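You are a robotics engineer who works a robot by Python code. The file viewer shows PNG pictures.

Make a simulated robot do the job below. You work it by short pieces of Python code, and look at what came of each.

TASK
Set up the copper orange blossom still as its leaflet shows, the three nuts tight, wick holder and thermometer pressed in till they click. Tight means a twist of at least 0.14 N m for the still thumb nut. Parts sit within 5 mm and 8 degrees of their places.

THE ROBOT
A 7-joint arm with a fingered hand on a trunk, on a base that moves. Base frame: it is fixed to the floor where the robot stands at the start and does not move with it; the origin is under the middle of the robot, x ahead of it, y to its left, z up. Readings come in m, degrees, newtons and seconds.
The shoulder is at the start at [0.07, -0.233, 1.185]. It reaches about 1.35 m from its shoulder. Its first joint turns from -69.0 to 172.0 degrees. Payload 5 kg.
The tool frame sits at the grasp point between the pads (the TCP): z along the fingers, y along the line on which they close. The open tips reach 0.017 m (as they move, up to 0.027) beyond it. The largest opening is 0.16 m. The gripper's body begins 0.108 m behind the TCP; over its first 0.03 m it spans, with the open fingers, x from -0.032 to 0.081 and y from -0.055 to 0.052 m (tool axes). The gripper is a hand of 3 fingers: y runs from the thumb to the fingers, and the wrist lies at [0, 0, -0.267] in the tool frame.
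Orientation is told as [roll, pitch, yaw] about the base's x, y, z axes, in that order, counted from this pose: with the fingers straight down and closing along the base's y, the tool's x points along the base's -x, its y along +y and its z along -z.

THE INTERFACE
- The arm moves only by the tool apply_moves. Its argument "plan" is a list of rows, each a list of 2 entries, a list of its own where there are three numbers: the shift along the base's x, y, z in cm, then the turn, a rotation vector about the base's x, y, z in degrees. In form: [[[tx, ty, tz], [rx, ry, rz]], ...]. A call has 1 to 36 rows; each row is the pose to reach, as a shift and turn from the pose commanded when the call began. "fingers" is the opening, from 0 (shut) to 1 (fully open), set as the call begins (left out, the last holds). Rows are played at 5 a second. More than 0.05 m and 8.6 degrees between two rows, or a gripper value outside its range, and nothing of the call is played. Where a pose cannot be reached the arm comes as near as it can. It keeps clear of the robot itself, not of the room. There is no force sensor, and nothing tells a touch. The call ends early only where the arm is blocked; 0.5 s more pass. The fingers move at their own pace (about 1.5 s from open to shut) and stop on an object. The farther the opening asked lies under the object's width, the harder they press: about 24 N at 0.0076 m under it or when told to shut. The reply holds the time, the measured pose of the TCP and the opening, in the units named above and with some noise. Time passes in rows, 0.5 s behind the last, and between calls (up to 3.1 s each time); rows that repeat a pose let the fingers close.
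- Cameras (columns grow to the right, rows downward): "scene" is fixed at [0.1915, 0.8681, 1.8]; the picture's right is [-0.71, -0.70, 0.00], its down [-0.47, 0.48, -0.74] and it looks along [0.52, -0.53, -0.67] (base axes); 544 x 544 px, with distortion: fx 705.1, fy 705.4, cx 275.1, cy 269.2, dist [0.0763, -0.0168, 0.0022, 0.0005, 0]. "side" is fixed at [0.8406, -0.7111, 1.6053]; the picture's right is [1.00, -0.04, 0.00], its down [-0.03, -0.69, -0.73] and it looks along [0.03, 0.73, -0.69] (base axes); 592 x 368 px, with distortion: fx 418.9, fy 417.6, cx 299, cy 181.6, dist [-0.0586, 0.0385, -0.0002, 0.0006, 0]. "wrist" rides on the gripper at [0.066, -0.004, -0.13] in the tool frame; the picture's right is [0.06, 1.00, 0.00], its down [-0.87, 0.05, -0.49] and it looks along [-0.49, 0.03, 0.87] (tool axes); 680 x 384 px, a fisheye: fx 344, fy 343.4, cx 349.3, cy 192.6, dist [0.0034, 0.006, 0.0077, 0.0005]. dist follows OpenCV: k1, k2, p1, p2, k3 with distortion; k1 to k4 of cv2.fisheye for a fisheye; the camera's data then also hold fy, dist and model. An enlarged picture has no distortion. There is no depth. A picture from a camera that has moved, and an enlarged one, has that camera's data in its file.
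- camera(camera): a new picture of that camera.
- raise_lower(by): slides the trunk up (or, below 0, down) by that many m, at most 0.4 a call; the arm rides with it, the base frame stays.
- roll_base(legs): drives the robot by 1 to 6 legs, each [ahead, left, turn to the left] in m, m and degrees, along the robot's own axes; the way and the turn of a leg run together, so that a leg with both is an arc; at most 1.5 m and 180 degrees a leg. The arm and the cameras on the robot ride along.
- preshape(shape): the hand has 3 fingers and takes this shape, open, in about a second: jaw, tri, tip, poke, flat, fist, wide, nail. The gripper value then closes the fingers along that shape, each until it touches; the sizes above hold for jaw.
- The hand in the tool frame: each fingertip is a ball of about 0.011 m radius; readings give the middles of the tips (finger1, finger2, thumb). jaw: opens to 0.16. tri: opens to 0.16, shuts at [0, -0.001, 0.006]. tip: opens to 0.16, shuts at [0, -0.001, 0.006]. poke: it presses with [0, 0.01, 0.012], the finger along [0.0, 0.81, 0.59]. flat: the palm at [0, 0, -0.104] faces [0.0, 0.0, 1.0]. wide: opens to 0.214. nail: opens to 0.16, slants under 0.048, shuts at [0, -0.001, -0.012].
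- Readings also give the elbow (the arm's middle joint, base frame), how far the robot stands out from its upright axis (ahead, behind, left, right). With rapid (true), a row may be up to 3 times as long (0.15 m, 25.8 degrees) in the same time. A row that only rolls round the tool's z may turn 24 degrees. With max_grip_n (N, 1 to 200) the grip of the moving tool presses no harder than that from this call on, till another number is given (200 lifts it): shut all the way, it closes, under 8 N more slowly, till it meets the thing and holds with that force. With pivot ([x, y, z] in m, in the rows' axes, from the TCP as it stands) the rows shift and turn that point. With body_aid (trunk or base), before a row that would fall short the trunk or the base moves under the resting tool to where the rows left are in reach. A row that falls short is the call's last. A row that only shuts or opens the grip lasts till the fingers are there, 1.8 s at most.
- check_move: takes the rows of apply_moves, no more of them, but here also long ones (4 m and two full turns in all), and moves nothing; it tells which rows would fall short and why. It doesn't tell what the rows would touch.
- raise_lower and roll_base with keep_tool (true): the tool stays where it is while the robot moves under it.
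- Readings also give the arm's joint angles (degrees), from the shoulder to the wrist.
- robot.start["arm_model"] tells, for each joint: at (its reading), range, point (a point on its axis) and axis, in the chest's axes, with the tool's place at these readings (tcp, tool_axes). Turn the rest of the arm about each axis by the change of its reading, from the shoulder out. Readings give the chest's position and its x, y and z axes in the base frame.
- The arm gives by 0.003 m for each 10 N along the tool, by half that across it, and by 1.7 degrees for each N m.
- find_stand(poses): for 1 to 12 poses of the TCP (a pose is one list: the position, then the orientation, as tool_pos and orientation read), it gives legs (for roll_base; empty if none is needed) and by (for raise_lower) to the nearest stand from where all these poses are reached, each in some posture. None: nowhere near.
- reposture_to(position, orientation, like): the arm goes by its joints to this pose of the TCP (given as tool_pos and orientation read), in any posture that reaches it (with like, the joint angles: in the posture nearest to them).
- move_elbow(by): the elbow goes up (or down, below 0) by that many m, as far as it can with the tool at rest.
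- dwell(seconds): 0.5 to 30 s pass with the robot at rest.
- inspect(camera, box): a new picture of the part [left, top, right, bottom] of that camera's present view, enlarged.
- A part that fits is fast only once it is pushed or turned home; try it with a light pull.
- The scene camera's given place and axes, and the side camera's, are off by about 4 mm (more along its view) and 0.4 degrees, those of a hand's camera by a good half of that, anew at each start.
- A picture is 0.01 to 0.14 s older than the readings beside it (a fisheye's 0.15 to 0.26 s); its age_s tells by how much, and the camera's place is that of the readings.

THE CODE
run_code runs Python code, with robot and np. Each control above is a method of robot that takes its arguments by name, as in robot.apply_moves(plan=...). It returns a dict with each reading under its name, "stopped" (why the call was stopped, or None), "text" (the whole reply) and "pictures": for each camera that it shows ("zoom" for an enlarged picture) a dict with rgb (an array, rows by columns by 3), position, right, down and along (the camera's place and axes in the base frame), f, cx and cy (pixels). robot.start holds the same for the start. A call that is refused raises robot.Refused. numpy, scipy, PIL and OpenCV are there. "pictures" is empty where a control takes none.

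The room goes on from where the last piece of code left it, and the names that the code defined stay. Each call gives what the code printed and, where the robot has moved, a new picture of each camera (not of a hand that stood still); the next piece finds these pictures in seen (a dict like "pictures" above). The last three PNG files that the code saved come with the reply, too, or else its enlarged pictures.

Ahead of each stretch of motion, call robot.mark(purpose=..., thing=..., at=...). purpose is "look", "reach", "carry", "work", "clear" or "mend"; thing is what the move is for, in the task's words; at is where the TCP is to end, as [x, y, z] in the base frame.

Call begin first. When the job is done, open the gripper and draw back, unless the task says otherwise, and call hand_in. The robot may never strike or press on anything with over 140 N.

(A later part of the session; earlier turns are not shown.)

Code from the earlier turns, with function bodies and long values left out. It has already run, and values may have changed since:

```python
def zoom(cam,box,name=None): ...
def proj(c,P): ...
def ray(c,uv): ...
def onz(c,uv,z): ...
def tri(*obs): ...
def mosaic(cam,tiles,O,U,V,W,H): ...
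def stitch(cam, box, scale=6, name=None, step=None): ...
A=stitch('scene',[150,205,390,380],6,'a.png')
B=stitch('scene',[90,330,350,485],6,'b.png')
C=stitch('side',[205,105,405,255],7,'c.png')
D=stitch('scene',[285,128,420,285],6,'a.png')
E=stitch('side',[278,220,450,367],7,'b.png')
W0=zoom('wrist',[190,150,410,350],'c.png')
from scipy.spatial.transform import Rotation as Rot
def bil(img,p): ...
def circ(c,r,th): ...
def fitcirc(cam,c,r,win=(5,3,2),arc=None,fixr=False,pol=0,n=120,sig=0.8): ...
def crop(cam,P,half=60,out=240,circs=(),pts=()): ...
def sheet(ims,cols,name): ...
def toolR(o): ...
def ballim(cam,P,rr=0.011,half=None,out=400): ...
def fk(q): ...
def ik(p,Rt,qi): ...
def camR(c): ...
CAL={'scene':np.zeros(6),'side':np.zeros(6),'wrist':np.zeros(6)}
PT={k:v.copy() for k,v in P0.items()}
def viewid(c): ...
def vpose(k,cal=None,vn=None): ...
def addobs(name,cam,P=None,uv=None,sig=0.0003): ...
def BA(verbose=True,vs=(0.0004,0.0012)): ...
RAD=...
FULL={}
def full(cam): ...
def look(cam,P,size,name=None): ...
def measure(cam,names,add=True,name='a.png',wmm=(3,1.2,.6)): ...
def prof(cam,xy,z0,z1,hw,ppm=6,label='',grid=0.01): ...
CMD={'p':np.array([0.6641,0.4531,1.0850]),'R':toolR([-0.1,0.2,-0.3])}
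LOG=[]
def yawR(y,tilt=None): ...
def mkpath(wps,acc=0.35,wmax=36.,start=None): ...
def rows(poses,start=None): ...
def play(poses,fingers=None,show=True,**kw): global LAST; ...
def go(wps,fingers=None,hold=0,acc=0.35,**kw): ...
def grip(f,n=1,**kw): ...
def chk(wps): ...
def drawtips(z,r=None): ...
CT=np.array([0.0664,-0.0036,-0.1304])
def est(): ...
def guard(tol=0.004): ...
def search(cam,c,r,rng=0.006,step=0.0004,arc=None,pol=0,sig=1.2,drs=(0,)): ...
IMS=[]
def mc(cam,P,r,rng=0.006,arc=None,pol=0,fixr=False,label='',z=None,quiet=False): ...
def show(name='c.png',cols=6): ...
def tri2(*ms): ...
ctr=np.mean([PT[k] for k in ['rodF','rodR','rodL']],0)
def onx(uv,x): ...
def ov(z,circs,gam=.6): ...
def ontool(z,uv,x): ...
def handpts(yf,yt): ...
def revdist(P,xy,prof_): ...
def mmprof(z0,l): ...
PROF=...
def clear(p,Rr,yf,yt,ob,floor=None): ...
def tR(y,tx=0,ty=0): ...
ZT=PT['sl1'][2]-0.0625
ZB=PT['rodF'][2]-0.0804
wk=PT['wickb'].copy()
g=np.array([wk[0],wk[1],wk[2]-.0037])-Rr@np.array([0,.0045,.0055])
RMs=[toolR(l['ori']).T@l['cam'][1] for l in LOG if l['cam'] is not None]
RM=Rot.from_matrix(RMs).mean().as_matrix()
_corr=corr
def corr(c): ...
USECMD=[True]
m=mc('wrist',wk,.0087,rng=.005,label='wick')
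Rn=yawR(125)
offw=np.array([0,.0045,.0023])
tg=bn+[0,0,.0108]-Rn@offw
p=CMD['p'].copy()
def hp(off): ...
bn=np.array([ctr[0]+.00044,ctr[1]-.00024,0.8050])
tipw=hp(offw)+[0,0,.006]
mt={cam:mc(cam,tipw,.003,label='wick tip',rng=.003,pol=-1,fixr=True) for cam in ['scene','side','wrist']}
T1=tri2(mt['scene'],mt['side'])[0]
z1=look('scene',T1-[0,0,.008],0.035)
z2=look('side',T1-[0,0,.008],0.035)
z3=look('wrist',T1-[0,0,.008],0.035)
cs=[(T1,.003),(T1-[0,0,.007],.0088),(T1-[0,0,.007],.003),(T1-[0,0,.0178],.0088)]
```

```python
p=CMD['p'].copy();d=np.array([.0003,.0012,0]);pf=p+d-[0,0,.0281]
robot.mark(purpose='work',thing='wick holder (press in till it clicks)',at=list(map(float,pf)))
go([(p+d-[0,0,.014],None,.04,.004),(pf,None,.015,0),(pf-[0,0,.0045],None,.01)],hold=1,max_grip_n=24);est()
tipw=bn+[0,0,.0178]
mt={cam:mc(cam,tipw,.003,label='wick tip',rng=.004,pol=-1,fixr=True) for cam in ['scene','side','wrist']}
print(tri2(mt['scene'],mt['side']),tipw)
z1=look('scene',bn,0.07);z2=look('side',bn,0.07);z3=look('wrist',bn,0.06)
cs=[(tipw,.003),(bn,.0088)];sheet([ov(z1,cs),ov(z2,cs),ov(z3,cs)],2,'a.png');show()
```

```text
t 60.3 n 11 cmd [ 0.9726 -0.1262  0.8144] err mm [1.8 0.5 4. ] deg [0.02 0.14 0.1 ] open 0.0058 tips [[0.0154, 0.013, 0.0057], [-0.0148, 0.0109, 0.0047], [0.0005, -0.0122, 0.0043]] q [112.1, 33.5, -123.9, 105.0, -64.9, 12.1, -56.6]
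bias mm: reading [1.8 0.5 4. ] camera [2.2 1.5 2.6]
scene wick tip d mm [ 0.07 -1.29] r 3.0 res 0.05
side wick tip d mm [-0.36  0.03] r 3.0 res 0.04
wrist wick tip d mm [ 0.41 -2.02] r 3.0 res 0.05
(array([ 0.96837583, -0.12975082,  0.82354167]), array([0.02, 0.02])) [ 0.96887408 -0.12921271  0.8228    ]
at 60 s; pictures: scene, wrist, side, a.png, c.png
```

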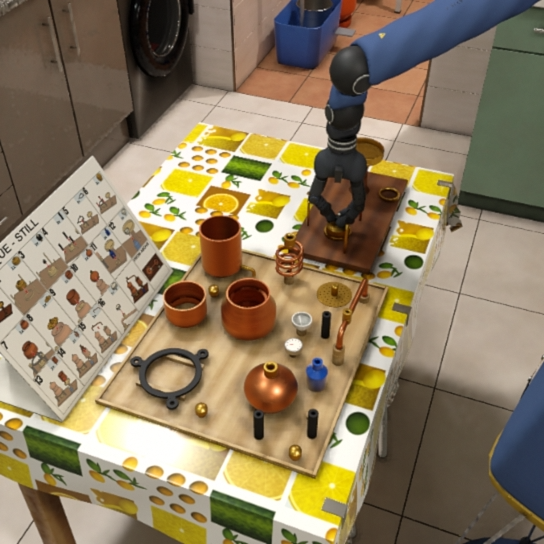

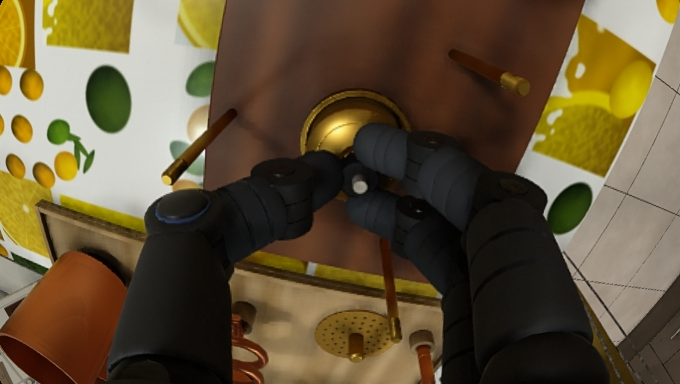

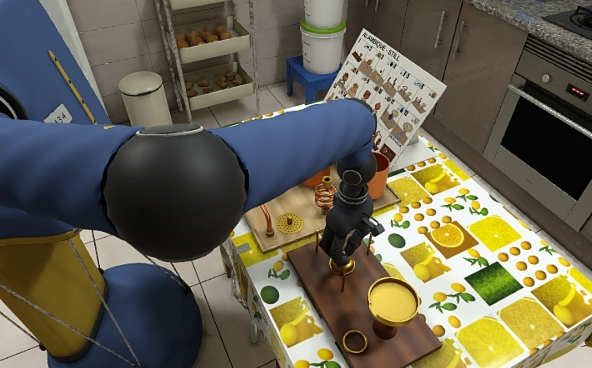

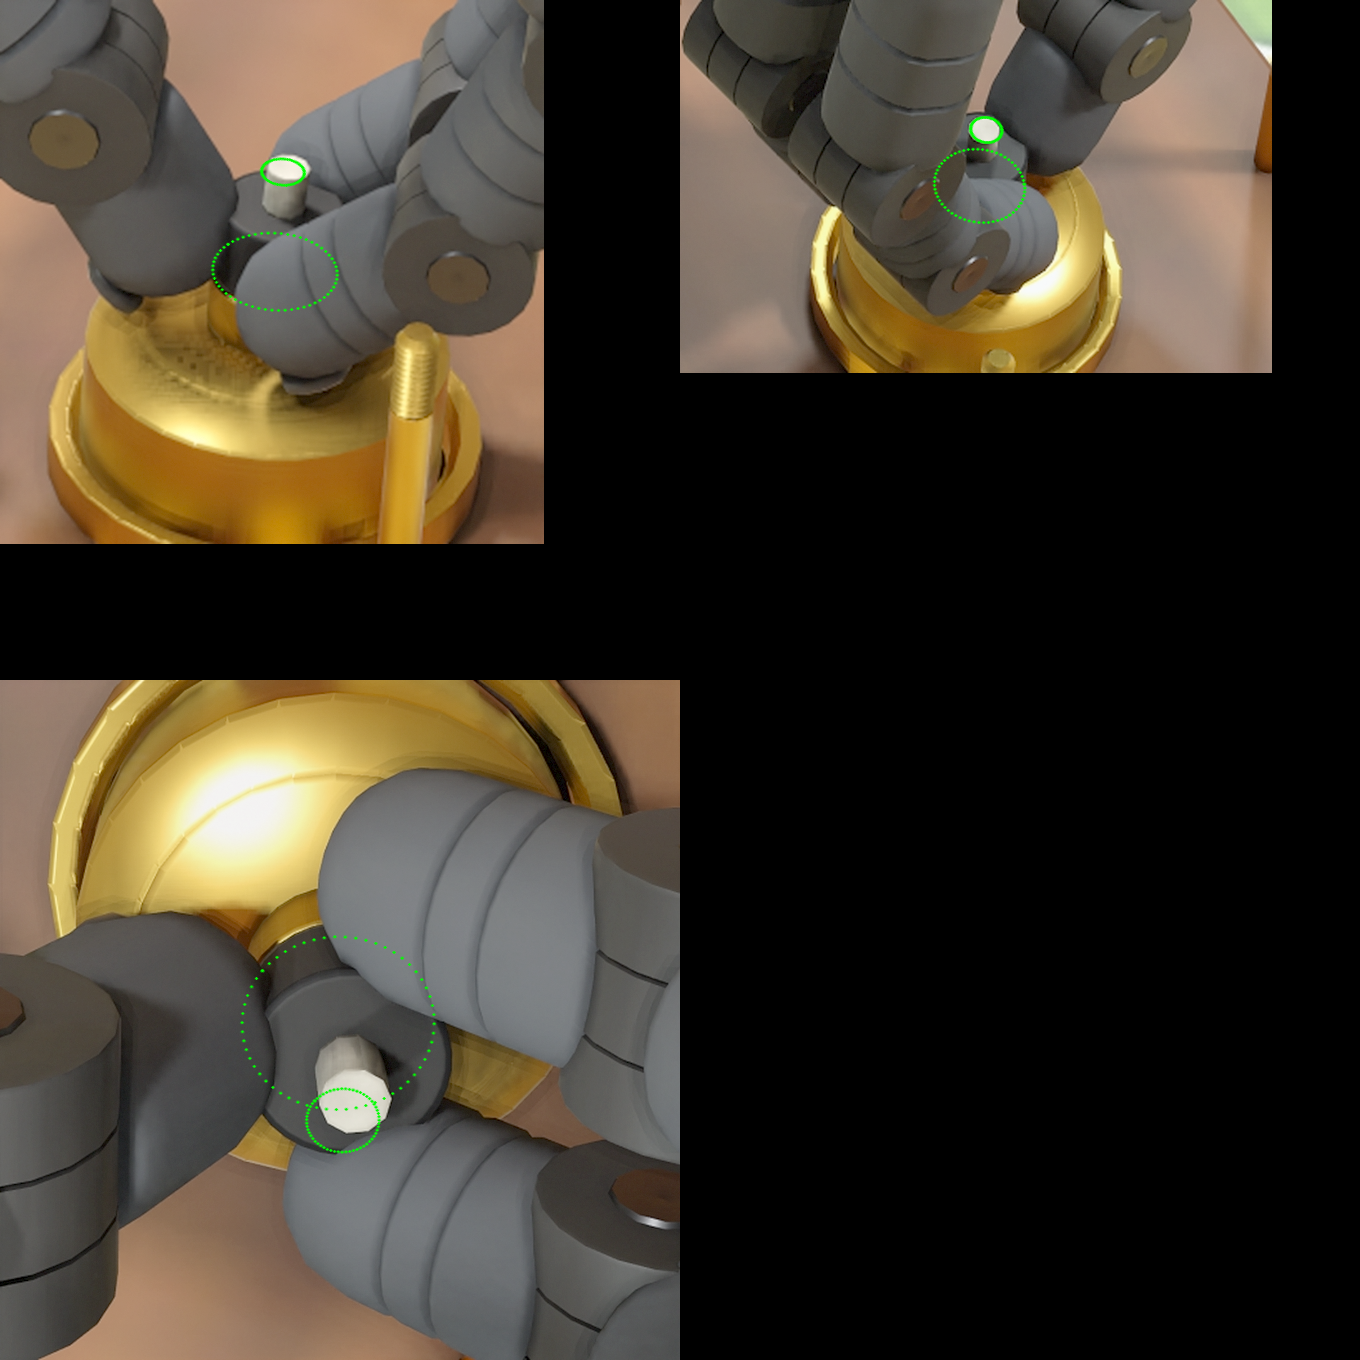

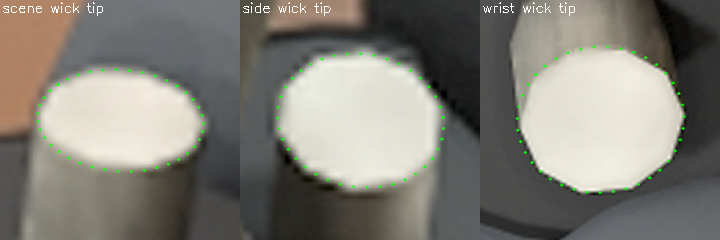

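```python
z1a=look('scene',bn,0.07);z2a=look('side',bn-[0,0,.015],0.08)
go([(pf+[0,0,.0035],None,.015)]);est()
z1=look('scene',bn,0.07);z2=look('side',bn-[0,0,.015],0.08)
mt={cam:mc(cam,tipw+[0,0,.003],.003,label='wick tip',rng=.004,pol=-1,fixr=True) for cam in ['scene','side']}
print(tri2(mt['scene'],mt['side']),tipw);IMS.clear()
cs=[(tipw,.003),(bn-[0,0,.0138],.0258)];sheet([ov(z1a,cs),ov(z1,cs),ov(z2a,cs),ov(z2,cs)],2,'a.png')
```

```text
t 61.8 n 3 cmd [ 0.9726 -0.1262  0.8224] err mm [ 0.5  0.5 -0.4] deg [0.  0.  0.2] open 0.0048 tips [[0.0154, 0.013, 0.0057], [-0.0159, 0.012, 0.0048], [0.0005, -0.0122, 0.0043]] q [112.4, 33.7, -123.7, 105.4, -65.2, 12.2, -56.4]
bias mm: reading [ 0.5  0.5 -0.4] camera [-0.6  1.5 -0.6]
scene wick tip d mm [-0.54 -1.1 ] r 3.0 res 0.06
side wick tip d mm [-0.81 -0.4 ] r 3.0 res 0.05
(array([ 0.96800444, -0.12990775,  0.82619627]), array([0.01, 0.01])) [ 0.96887408 -0.12921271  0.8228    ]
at 62 s; pictures: scene, wrist, side, a.png
```

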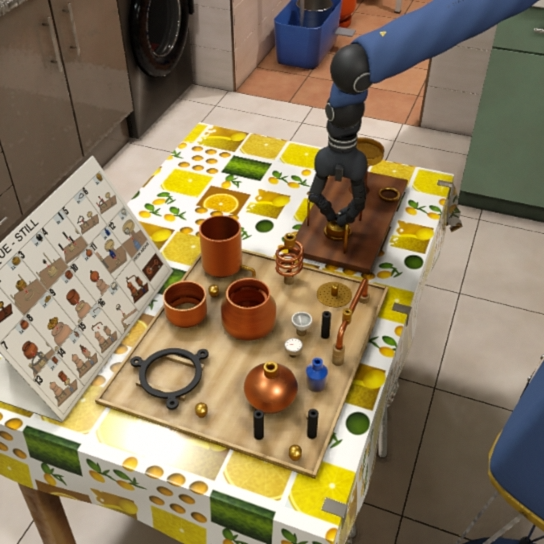

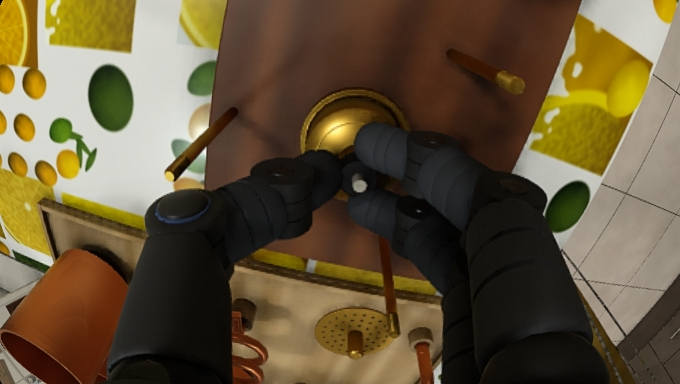

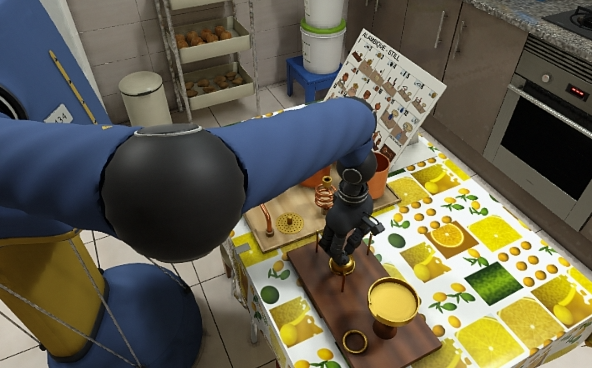

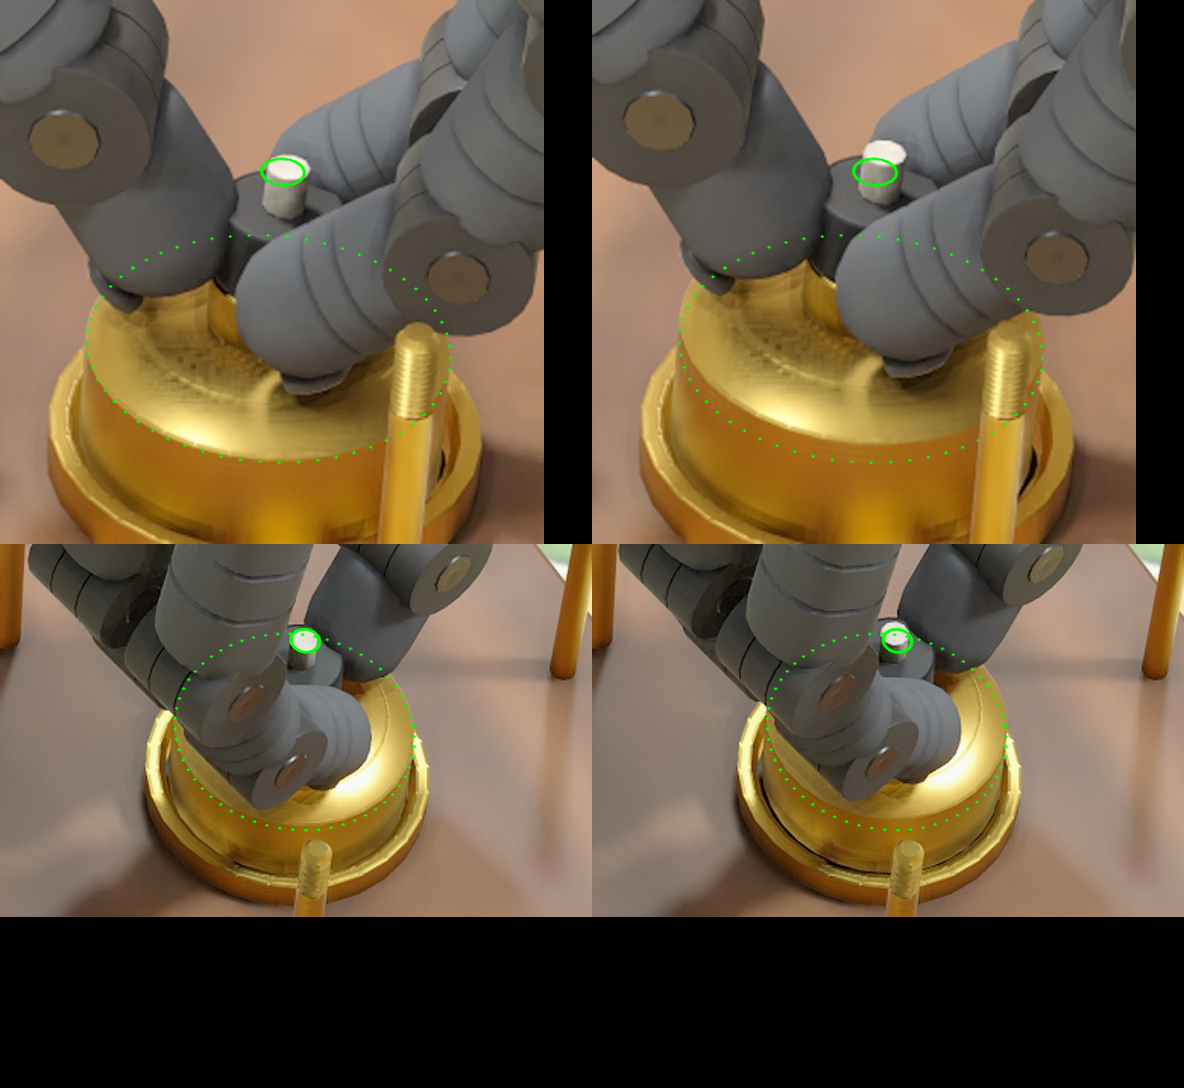

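```python
USECMD[0]=False
Ac,Bc,Cc,Dc,Ec,W0c=[corr(x) for x in (A,B,C,D,E,W0)]
USECMD[0]=True
print('nut1',tri((Bc,(1224,707)),(W0c,(441,168))))
print('nut2',tri((Bc,(661,457)),(Cc,(508,170)),(W0c,(517,409))))
print('nut3',tri((Ac,(379,488)),(Cc,(1012,463))))
NUT={'n1':tri((Bc,(1224,707)),(W0c,(441,168)))[0],'n2':tri((Bc,(661,457)),(Cc,(508,170)))[0],'n3':tri((Ac,(379,488)),(Cc,(1012,463)))[0]}
ims=[]
for k,v in NUT.items():
    for cam in ('scene','side'):
        z=look(cam,v-[0,0,.01],0.05);ims.append(prof(z,v[:2],.74,.795,.02,ppm=10,label=k+cam,grid=.005))
sheet(ims,3,'a.png')
sheet([prof(Cc,PT['pot'][:2],.70,.89,.065,ppm=4),prof(Cc,PT['column'][:2],.71,.86,.055,ppm=4),prof(Cc,PT['cooler'][:2],.70,.92,.085,ppm=4),prof(Cc,PT['coil'][:2],.735,.90,.04,ppm=4)],4,'b.png')
```

```text
nut1 (array([0.63681596, 0.36042942, 0.78036837]), [0.0008131499309518348, 0.00081314993095155])
nut2 (array([0.81526596, 0.41472538, 0.7784178 ]), [0.0006495833515813875, 0.0009144313102855007, 0.0009400527828172603])
nut3 (array([1.02670076, 0.19728877, 0.7804523 ]), [0.00014394018289860057, 0.00014394018289836885])
at 62 s; pictures: a.png
```

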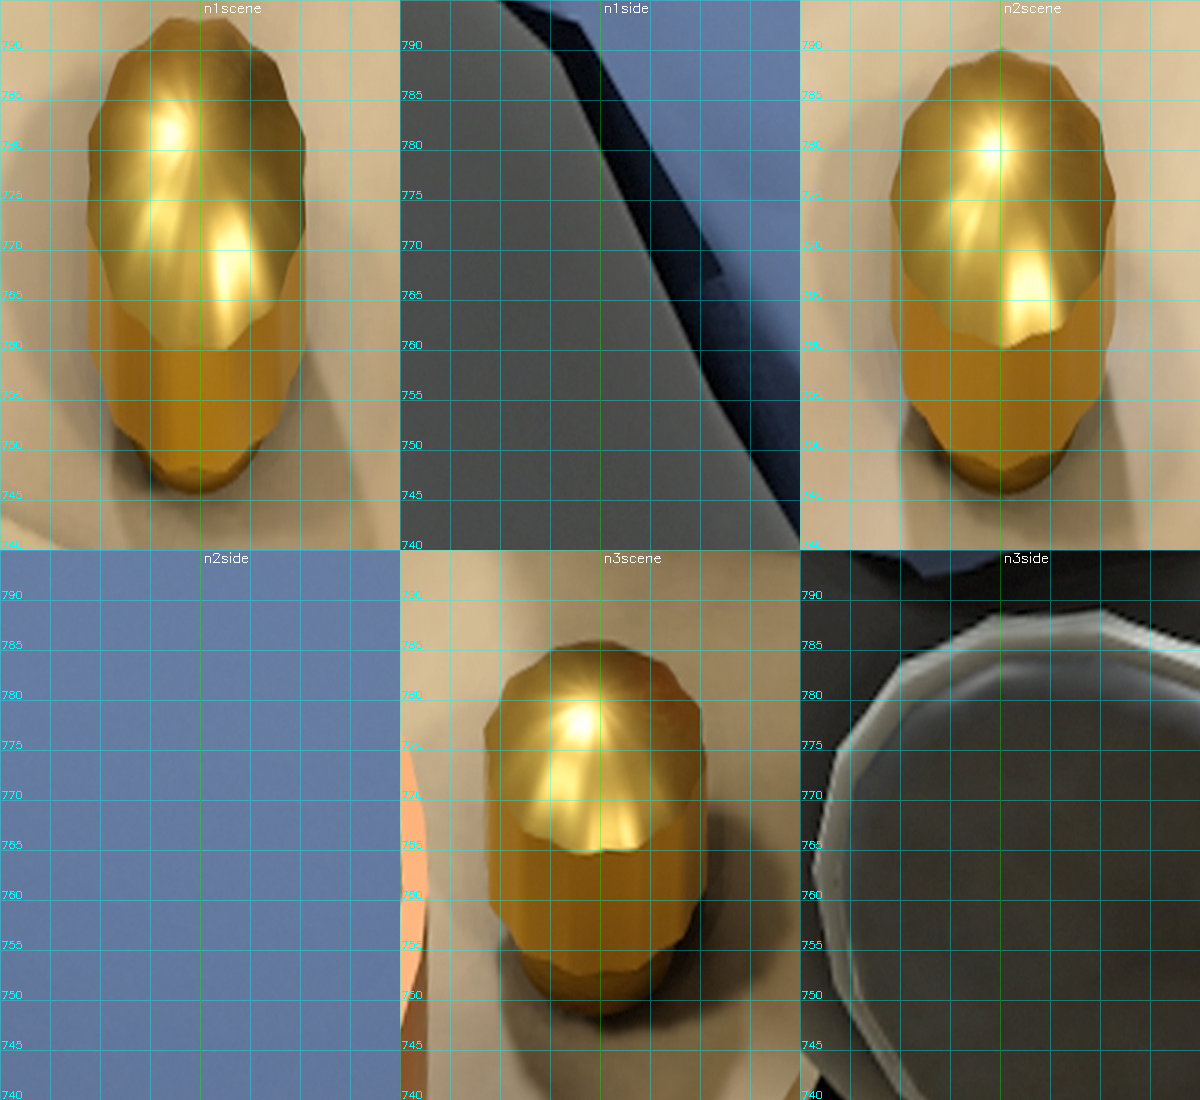

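View /workdir/runs/start0/b.png

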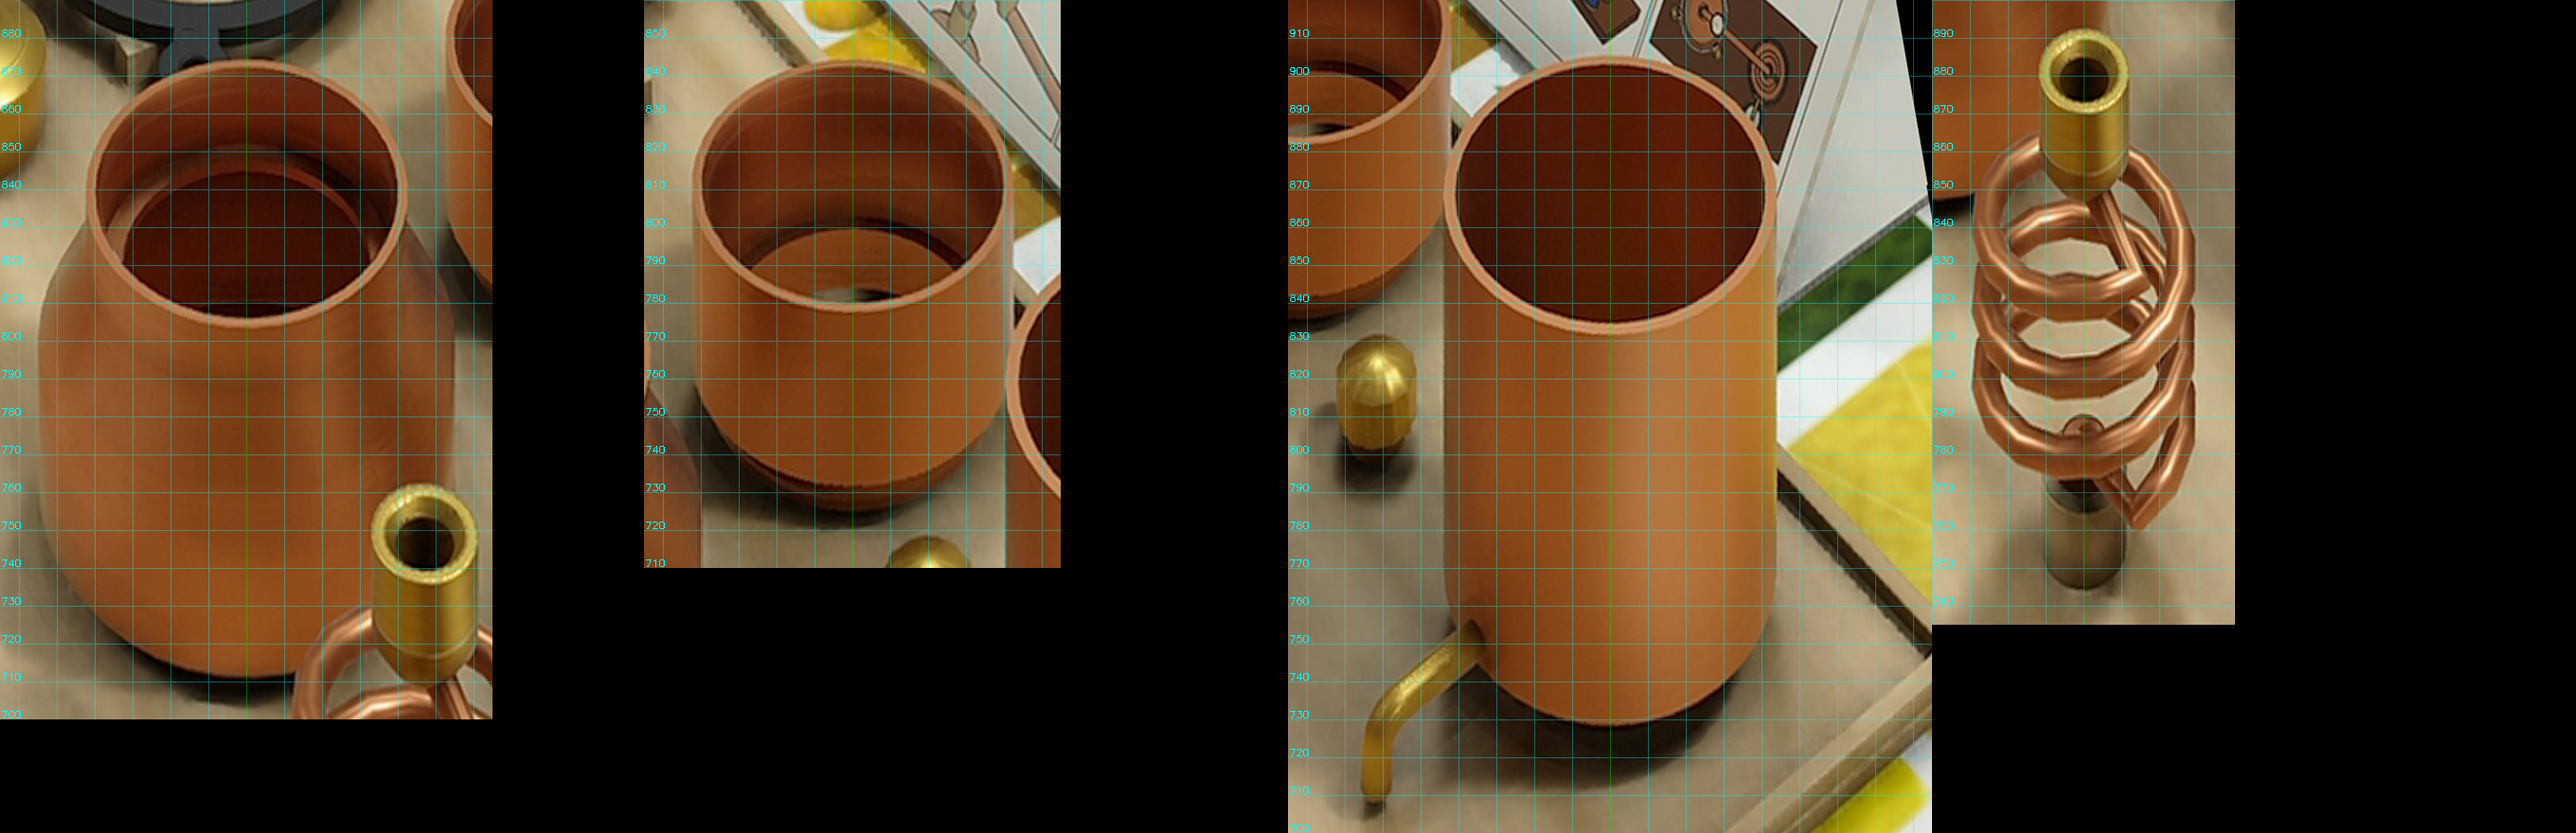

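```python
ZB=0.7700
PROF.update(pot=[(0,0),(50,0),(55,5),(55,46),(42.7,68),(42.7,84.5),(0,84.5)],column=[(0,0),(39,0),(39,9),(42.7,11),(42.7,56.3),(0,56.3)],cooler=[(0,0),(44,0),(44,114),(0,114)],
 coil=[(0,0),(11,0),(11,22),(30,24),(30,95),(12,100),(12,125.3),(0,125.3)],nut=[(0,0),(8,0),(8,6),(11.2,6.5),(11.2,19),(0,25)],funnel=[(0,0),(10,0),(10,15),(20.2,29),(20.2,38.5),(0,38.5)],
 thermo=[(0,0),(9,0),(9,16),(17,17),(17,29),(0,29)],sieve=[(0,0),(37.5,0),(37.5,2),(7,2.1),(7,26.5),(0,26.5)],rod=[(0,0),(3,0),(3,81.2),(0,81.2)],
 stand=[(0,0),(25,0),(15,15),(15,98),(50,100),(50,117),(0,117)],burner=[(0,0),(25.8,0),(25.8,21),(20,26.5),(8.8,27),(8.8,46),(3,46.1),(3,53),(0,53)])
def ob(kind,xy,z0): return (np.array(xy[:2]),mmprof(z0,PROF[kind]))
OB={k:ob(t,PT[k],ZT) for k,t in [('sl1','sleeve'),('sl2','sleeve'),('sl3','sleeve'),('helmet','helmet'),('pot','pot'),('column','column'),('cooler','cooler'),('coil','coil'),('funnel','funnel'),('thermo','thermo'),('sieve','sieve')]}
OB['bottle']=ob('bottle',PT['bottle2'],ZT)
for k,v in NUT.items(): OB[k]=ob('nut',v,ZT)
for k in ['rodF','rodR','rodL']: OB[k]=ob('rod',PT[k],ZB)
OB['stand']=ob('stand',PT['stand'],ZB);OB['burner']=ob('burner',ctr,ZB)
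pa=np.array([0.72444,0.15022]);pb=np.array([0.79451,-0.01317])
# the pipe as a row of posts
for i,t in enumerate(np.linspace(0,1,19)):
    top=0.846-0.022*t if not .17<t<.26 else .855
    OB['pipe%d'%i]=(pa+(pb-pa)*t,[(0,ZT),(.012 if i in(0,18) else .009 if .17<t<.26 else .006,ZT+1e-6),(.009 if .17<t<.26 else .006,top),(0,top+1e-6)])
def worst(p,Rr,yf,yt,skip=(),floor=None,k=2):
    c=clear(np.array(p),Rr,yf,yt,{a:b for a,b in OB.items() if a not in skip},floor);return sorted(c.items(),key=lambda x:x[1])[:k]
def scan(pt,skip,yf=22,yt=-24,oy=.0047,ys=range(-45,200,15),floor=None):
    for y in ys:
        Rr=yawR(y);print(y,worst(np.array(pt)-Rr@np.array([0,oy,.0055]),Rr,yf,yt,skip,floor))
for k in ['sl3','sl2','sl1']:
    print(k);scan(PT[k]-[0,0,.014],[k])
print('rodR');scan([*PT['rodR'][:2],ZB+.0625-.014],['rodR'],ys=range(-45,200,30))
```

```text
sl3
-45 [('pipe7', -15.2), ('pipe6', -10.2)]
-30 [('pipe8', -13.1), ('pipe9', -9.7)]
-15 [('pipe9', -6.3), ('pipe10', -3.2)]
0 [('funnel', -0.9), ('pipe10', 4.7)]
15 [('funnel', 3.2), ('pipe4', 11.1)]
30 [('pipe1', 4.9), ('pipe2', 5.8)]
45 [('pipe2', -4.9), ('pipe1', -3.4)]
60 [('pipe3', -11.3), ('pipe2', -10.0)]
75 [('pipe4', -18.5), ('pipe3', -10.4)]
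90 [('pipe5', -16.9), ('pipe4', -10.9)]
105 [('pipe6', -15.5), ('pipe3', -11.9)]
120 [('pipe4', -18.1), ('pipe7', -12.2)]
135 [('pipe5', -14.3), ('pipe6', -10.8)]
150 [('pipe6', -12.9), ('pipe7', -11.6)]
165 [('pipe7', -9.9), ('pipe8', -9.4)]
180 [('pipe8', -4.1), ('pipe9', -2.9)]
195 [('pipe9', 4.4), ('pipe8', 5.7)]
sl2
-45 [('n1', 21.4), ('helmet', 26.8)]
-30 [('n1', 21.2), ('helmet', 30.8)]
-15 [('n1', 23.6), ('sl1', 32.6)]
0 [('n1', 26.8), ('sl1', 37.5)]
15 [('n1', 27.9), ('sl1', 44.7)]
30 [('n1', 25.3), ('helmet', 38.7)]
45 [('n1', 22.0), ('helmet', 31.5)]
60 [('n1', 21.0), ('helmet', 25.9)]
75 [('helmet', 22.2), ('n1', 22.5)]
90 [('helmet', 19.7), ('n1', 26.3)]
105 [('helmet', 23.5), ('n1', 31.7)]
120 [('helmet', 28.4), ('sl1', 29.1)]
135 [('sl1', 25.3), ('n1', 31.4)]
150 [('n1', 24.4), ('sl1', 28.0)]
165 [('n1', 19.5), ('sl1', 36.2)]
180 [('n1', 17.5), ('helmet', 37.0)]
195 [('n1', 17.6), ('helmet', 32.8)]
sl1
-45 [('helmet', 21.7), ('sl2', 25.2)]
-30 [('helmet', 19.7), ('sl2', 28.0)]
-15 [('helmet', 12.3), ('sl2', 36.1)]
0 [('helmet', 6.0), ('sl2', 46.9)]
15 [('helmet', 2.4), ('n1', 46.0)]
30 [('helmet', 1.6), ('n1', 41.4)]
45 [('helmet', 2.2), ('n1', 38.8)]
60 [('helmet', 5.3), ('n1', 38.7)]
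75 [('helmet', 11.3), ('n1', 40.1)]
90 [('helmet', 18.7), ('sl2', 38.5)]
105 [('helmet', 22.4), ('sl2', 33.0)]
120 [('helmet', 16.9), ('sl2', 32.0)]
135 [('helmet', 12.1), ('sl2', 35.9)]
150 [('helmet', 8.7), ('sl2', 32.4)]
165 [('helmet', 6.5), ('sl2', 32.5)]
180 [('helmet', 6.0), ('sl2', 37.4)]
195 [('helmet', 6.1), ('sl2', 44.7)]
rodR
-45 [('burner', 22.8), ('rodF', 60.9)]
-15 [('burner', 23.6), ('stand', 38.8)]
15 [('stand', 6.5), ('burner', 21.8)]
45 [('stand', -5.9), ('burner', 22.5)]
75 [('stand', 14.9), ('burner', 28.1)]
105 [('burner', 38.0), ('stand', 48.5)]
135 [('burner', 23.5), ('rodF', 46.6)]
165 [('burner', 17.7), ('stand', 28.2)]
195 [('stand', 10.6), ('burner', 18.8)]
at 62 s; pictures: none, as the robot has not moved
```

```python
go([(pf-[0,0,.0065],None,.02),(pf-[0,0,.0005],None,.02)],acc=.2);est()
mt={cam:mc(cam,tipw,.003,label='wick tip',rng=.004,pol=-1,fixr=True) for cam in ['scene','side']}
print(tri2(mt['scene'],mt['side']),tipw);IMS.clear()
p=CMD['p'].copy()
robot.mark(purpose='clear',thing='wick holder',at=[float(p[0]),float(p[1]),0.9])
grip(0.15)
OS=np.array([0,.0047,.0055])
def gpose(pt,yaw,o=OS): return np.array(pt)-yawR(yaw)@o
s=PT['sl2'];g=gpose(s-[0,0,.014],110)
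robot.mark(purpose='reach',thing='sleeve',at=list(map(float,g)))
go([((p[0],p[1],.925),None,.18,.04),((g[0],g[1],.925),110,.24,.05),((g[0],g[1],.855),110,.12)]);est()
for cam in ['scene','side','wrist']: mc(cam,s,.0088,label='sl2',rng=.005)
mt={cam:mc(cam,tipw,.003,label='wick tip',rng=.004,pol=-1,fixr=True) for cam in ['scene','side']}
show()
z1=look('side',bn-[0,0,.01],0.08,'a.png')
```

```text
t 63.0 n 5 cmd [ 0.9726 -0.1262  0.8184] err mm [0.5 0.6 0.8] deg [0.  0.  0.2] open 0.0055 tips [[0.0154, 0.013, 0.0057], [-0.0146, 0.0108, 0.006], [0.0005, -0.0122, 0.0043]] q [112.1, 33.6, -123.7, 105.3, -65.2, 12.0, -56.4]
bias mm: reading [0.5 0.6 0.8] camera [-1.   2.2 -0.8]
scene wick tip d mm [-0.92 -0.39] r 3.0 res 0.04
side wick tip d mm [-1.35  0.94] r 3.0 res 0.04
(array([ 0.96738387, -0.12884565,  0.82354466]), array([0.02, 0.02])) [ 0.96887408 -0.12921271  0.8228    ]
t 64.2 n 1 cmd [ 0.9726 -0.1262  0.8184] err mm [0.3 1.1 1. ] deg [ 0.14 -0.02  0.2 ] open 0.0249 tips [[0.0148, 0.0229, 0.0069], [-0.0152, 0.0226, 0.0054], [0.0001, -0.024, 0.0053]] q [112.1, 33.6, -123.6, 105.4, -65.1, 12.0, -56.4]
t 69.3 n 20 cmd [0.6513 0.3094 0.855 ] err mm [ 0.8  0.4 -0.1] deg [0.28 0.1  0.2 ] open 0.0251 tips [[0.0148, 0.0229, 0.0069], [-0.0152, 0.0226, 0.0054], [0.0001, -0.024, 0.0053]] q [111.1, -6.9, -103.0, 119.0, -66.2, 10.8, 15.5]
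bias mm: reading [ 0.8  0.4 -0.1] camera [ 0.4  1.8 -0.7]
scene sl2 d mm [-0.01  0.07] r 8.61 res 0.03
side sl2 d mm [ 0.01 -0.07] r 8.86 res 0.05
wrist sl2 d mm [ 0.61 -0.46] r 8.99 res 0.02
scene wick tip d mm [-3.8   3.56] r 3.0 res 0.11
side wick tip d mm [-1.25  0.65] r 3.0 res 0.05
at 69 s; pictures: scene, wrist, side, c.png, a.png
```

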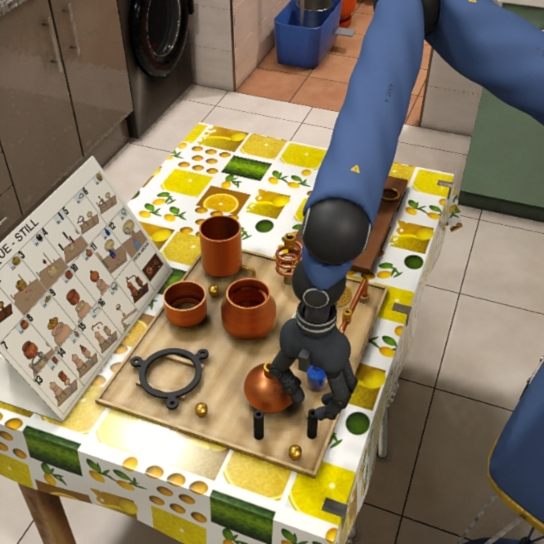

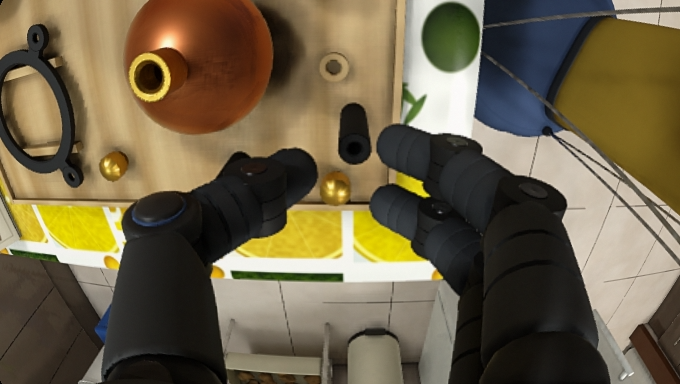

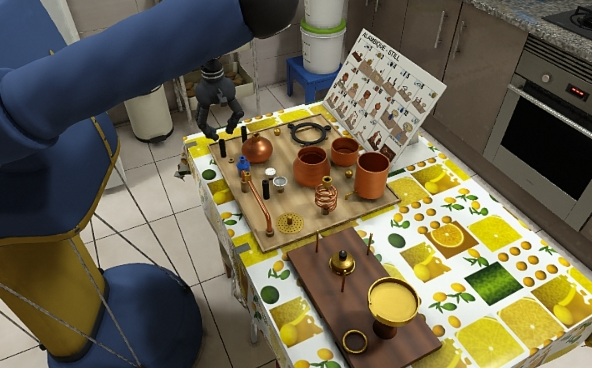

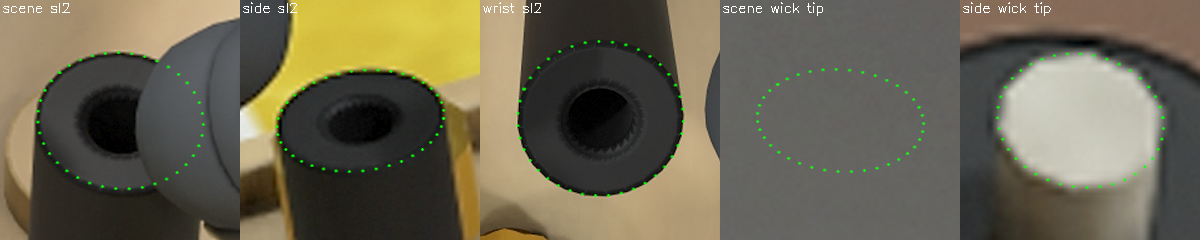

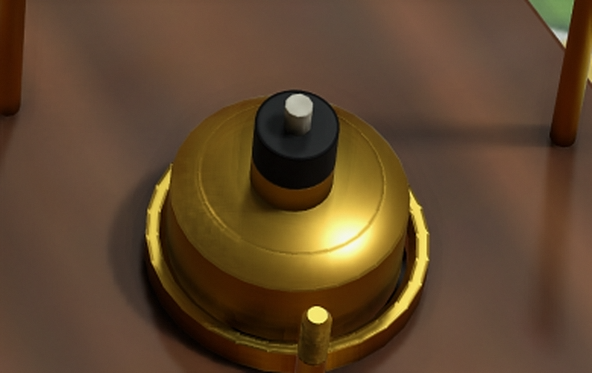

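```python
def pick_check(P,r,cams=('wrist',),tol=.003,**kw):
    ms=[mc(c,P,r,rng=.006,label='check',**kw) for c in cams]
    for m in ms:
        if np.linalg.norm(m[1]-P)>tol or abs(m[2]-r)>.0008: show();raise RuntimeError('part not where expected')
    return ms
go([(g,110,.05)]);guard(.003)
pick_check(s,.0088,('scene','side'))
grip(0,max_grip_n=7.5);est()
for cam in ['scene','side','wrist']: mc(cam,s,.0088,label='sl2',rng=.005)
show()
z1=look('scene',s-[0,0,.025],0.09);z2=look('side',s-[0,0,.025],0.09);z3=look('wrist',s-[0,0,.025],0.06)
cs=[(s,.0088),(s-[0,0,.0625],.0088)];sheet([ov(z1,cs),ov(z2,cs),ov(z3,cs)],2,'a.png')
```

```text
t 70.9 n 6 cmd [0.6513 0.3094 0.8104] err mm [0.9 0.5 1.3] deg [0.28 0.1  0.2 ] open 0.0251 tips [[0.0148, 0.0229, 0.0069], [-0.0152, 0.0226, 0.0054], [0.0001, -0.024, 0.0053]] q [107.9, -8.1, -106.1, 118.2, -65.4, 6.9, 14.9]
scene check d mm [-0.08 -0.  ] r 8.64 res 0.05
side check d mm [ 0.01 -0.02] r 8.85 res 0.05
t 72.2 n 1 cmd [0.6513 0.3094 0.8104] err mm [0.9 0.4 1.6] deg [0.28 0.1  0.2 ] open 0.0042 tips [[0.0148, 0.015, 0.0065], [-0.0152, 0.0114, 0.0066], [0.0002, -0.0151, 0.006]] q [107.9, -8.0, -106.1, 118.3, -65.4, 6.9, 14.9]
bias mm: reading [0.9 0.4 1.6] camera [-0.5  1.8 -0.8]
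scene sl2 d mm [2.08 0.25] r 8.47 res 0.04
side sl2 d mm [1.79 0.7 ] r 8.72 res 0.08
wrist sl2 d mm [ 3.1 -0.5] r 8.56 res 0.05
at 72 s; pictures: scene, wrist, side, c.png, a.png
```

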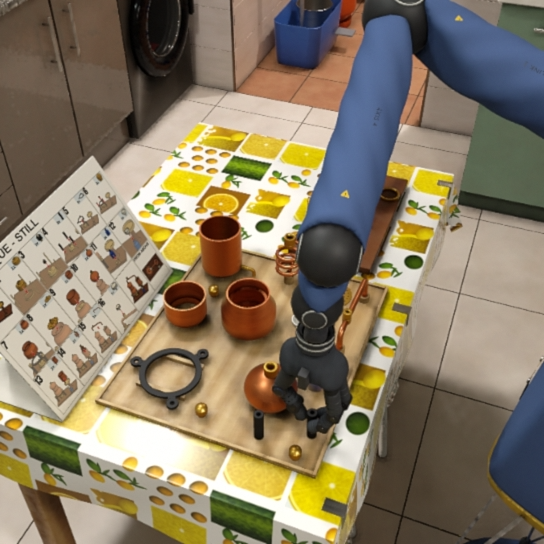

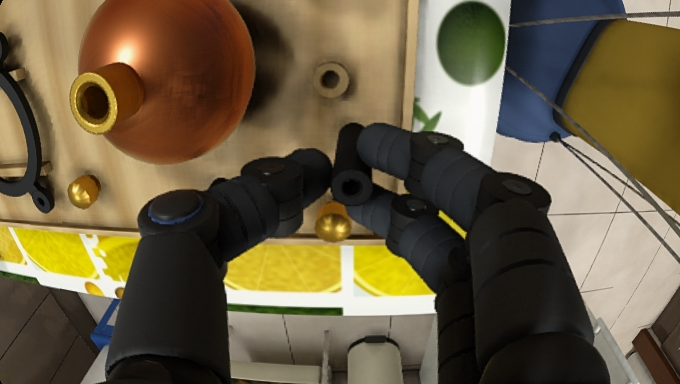

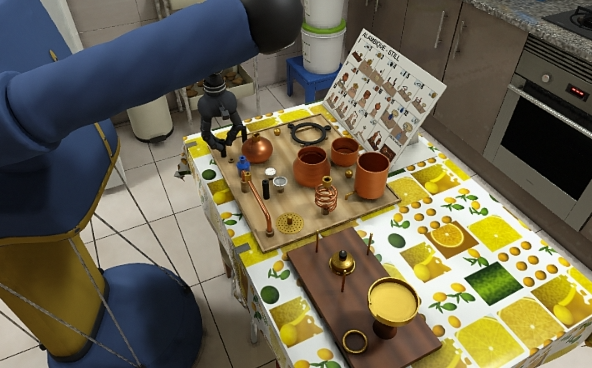

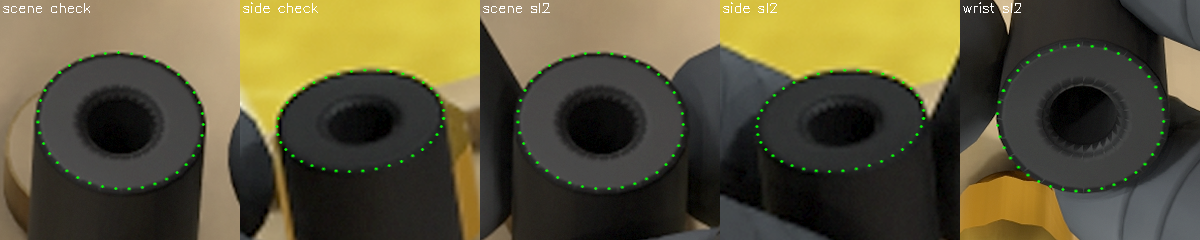

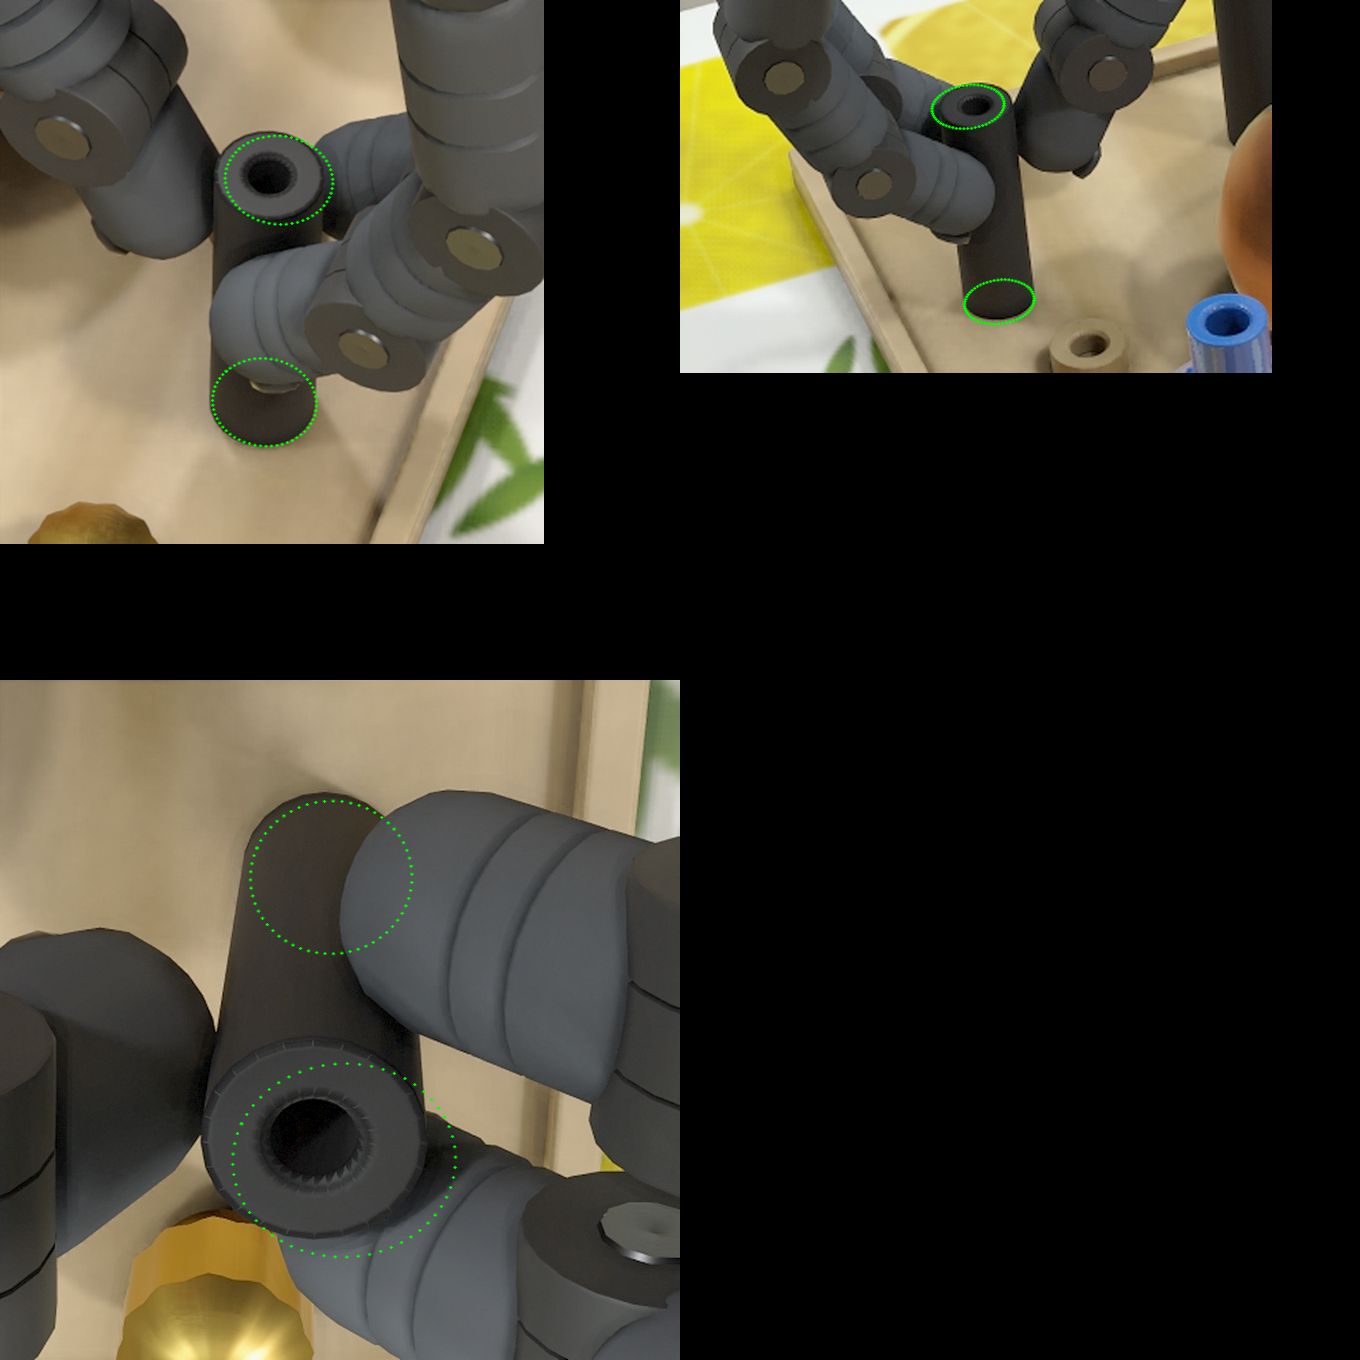

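```python
rod=PT['rodR'];tg=gpose([rod[0],rod[1],ZB+.0625-.014],110)
robot.mark(purpose='carry',thing='sleeve',at=list(map(float,tg)))
p=CMD['p'].copy();hv=tg+[0,0,rod[2]-ZB+.010]
ps=[(p.copy(),CMD['R'].copy())]*2+mkpath([((p[0],p[1],.985),None,.2,.06),((hv[0],hv[1],.985),110,.24,.05),(hv,110,.1)])
play(ps,max_grip_n=18);est()
def facing(cam,P,half=95):
    c=FULL['wrist'] if cam=='wrist' else FULL[cam]
    a=np.degrees(np.arctan2(c['position'][1]-P[1],c['position'][0]-P[0]));return [(a-half,a+half)]
def sleeve_pose(top,cams=('scene','side','wrist')):
    mt={c:mc(c,top,.0087,label='top',rng=.005) for c in cams}
    return mt
top=hp([0,.0047,.0055-.014]);mt=sleeve_pose(top)
bot=top-[0,0,.0625];mbt={c:mc(c,bot,.0088,label='bottom',rng=.005,arc=facing(c,bot),fixr=True) for c in ('scene','side','wrist')}
mr={c:mc(c,rod,.002,label='rod',rng=.003,fixr=True) for c in ('scene','side','wrist')}
show(cols=3)
z1=look('scene',bot+[0,0,.02],0.11);z2=look('side',bot+[0,0,.02],0.11);z3=look('wrist',bot+[0,0,.02],0.07)
cs=[(top,.0088),(bot,.0088),(rod,.002)];sheet([ov(z1,cs),ov(z2,cs),ov(z3,cs)],2,'a.png')
```

```text
t 78.3 n 25 cmd [ 0.9648 -0.1991  0.9153] err mm [ 0.2 -0.3  0.6] deg [0.38 0.14 0.2 ] open 0.0031 tips [[0.0159, 0.0128, 0.0061], [-0.0153, 0.008, 0.0046], [-0.0004, -0.0123, 0.005]] q [121.5, 40.1, -124.9, 107.1, -70.1, 18.4, -47.4]
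bias mm: reading [ 0.2 -0.3  0.6] camera [ 1.2 -0.3 -1.4]
scene top d mm [-3.58  0.63] r 8.89 res 0.07
side top d mm [-2.2  -3.51] r 8.75 res 0.1
wrist top d mm [-0.74 -2.33] r 8.64 res 0.06
scene bottom d mm [-0.29  2.69] r 8.8 res 0.07
side bottom d mm [0.26 1.22] r 8.8 res 0.04
wrist bottom d mm [2.33 1.82] r 8.8 res 0.03
scene rod d mm [0.   0.09] r 2.0 res 0.06
side rod d mm [ 2.81 -2.78] r 2.0 res 0.13
wrist rod d mm [ 0.76 -2.07] r 2.0 res 0.08
at 78 s; pictures: scene, wrist, side, c.png, a.png
```

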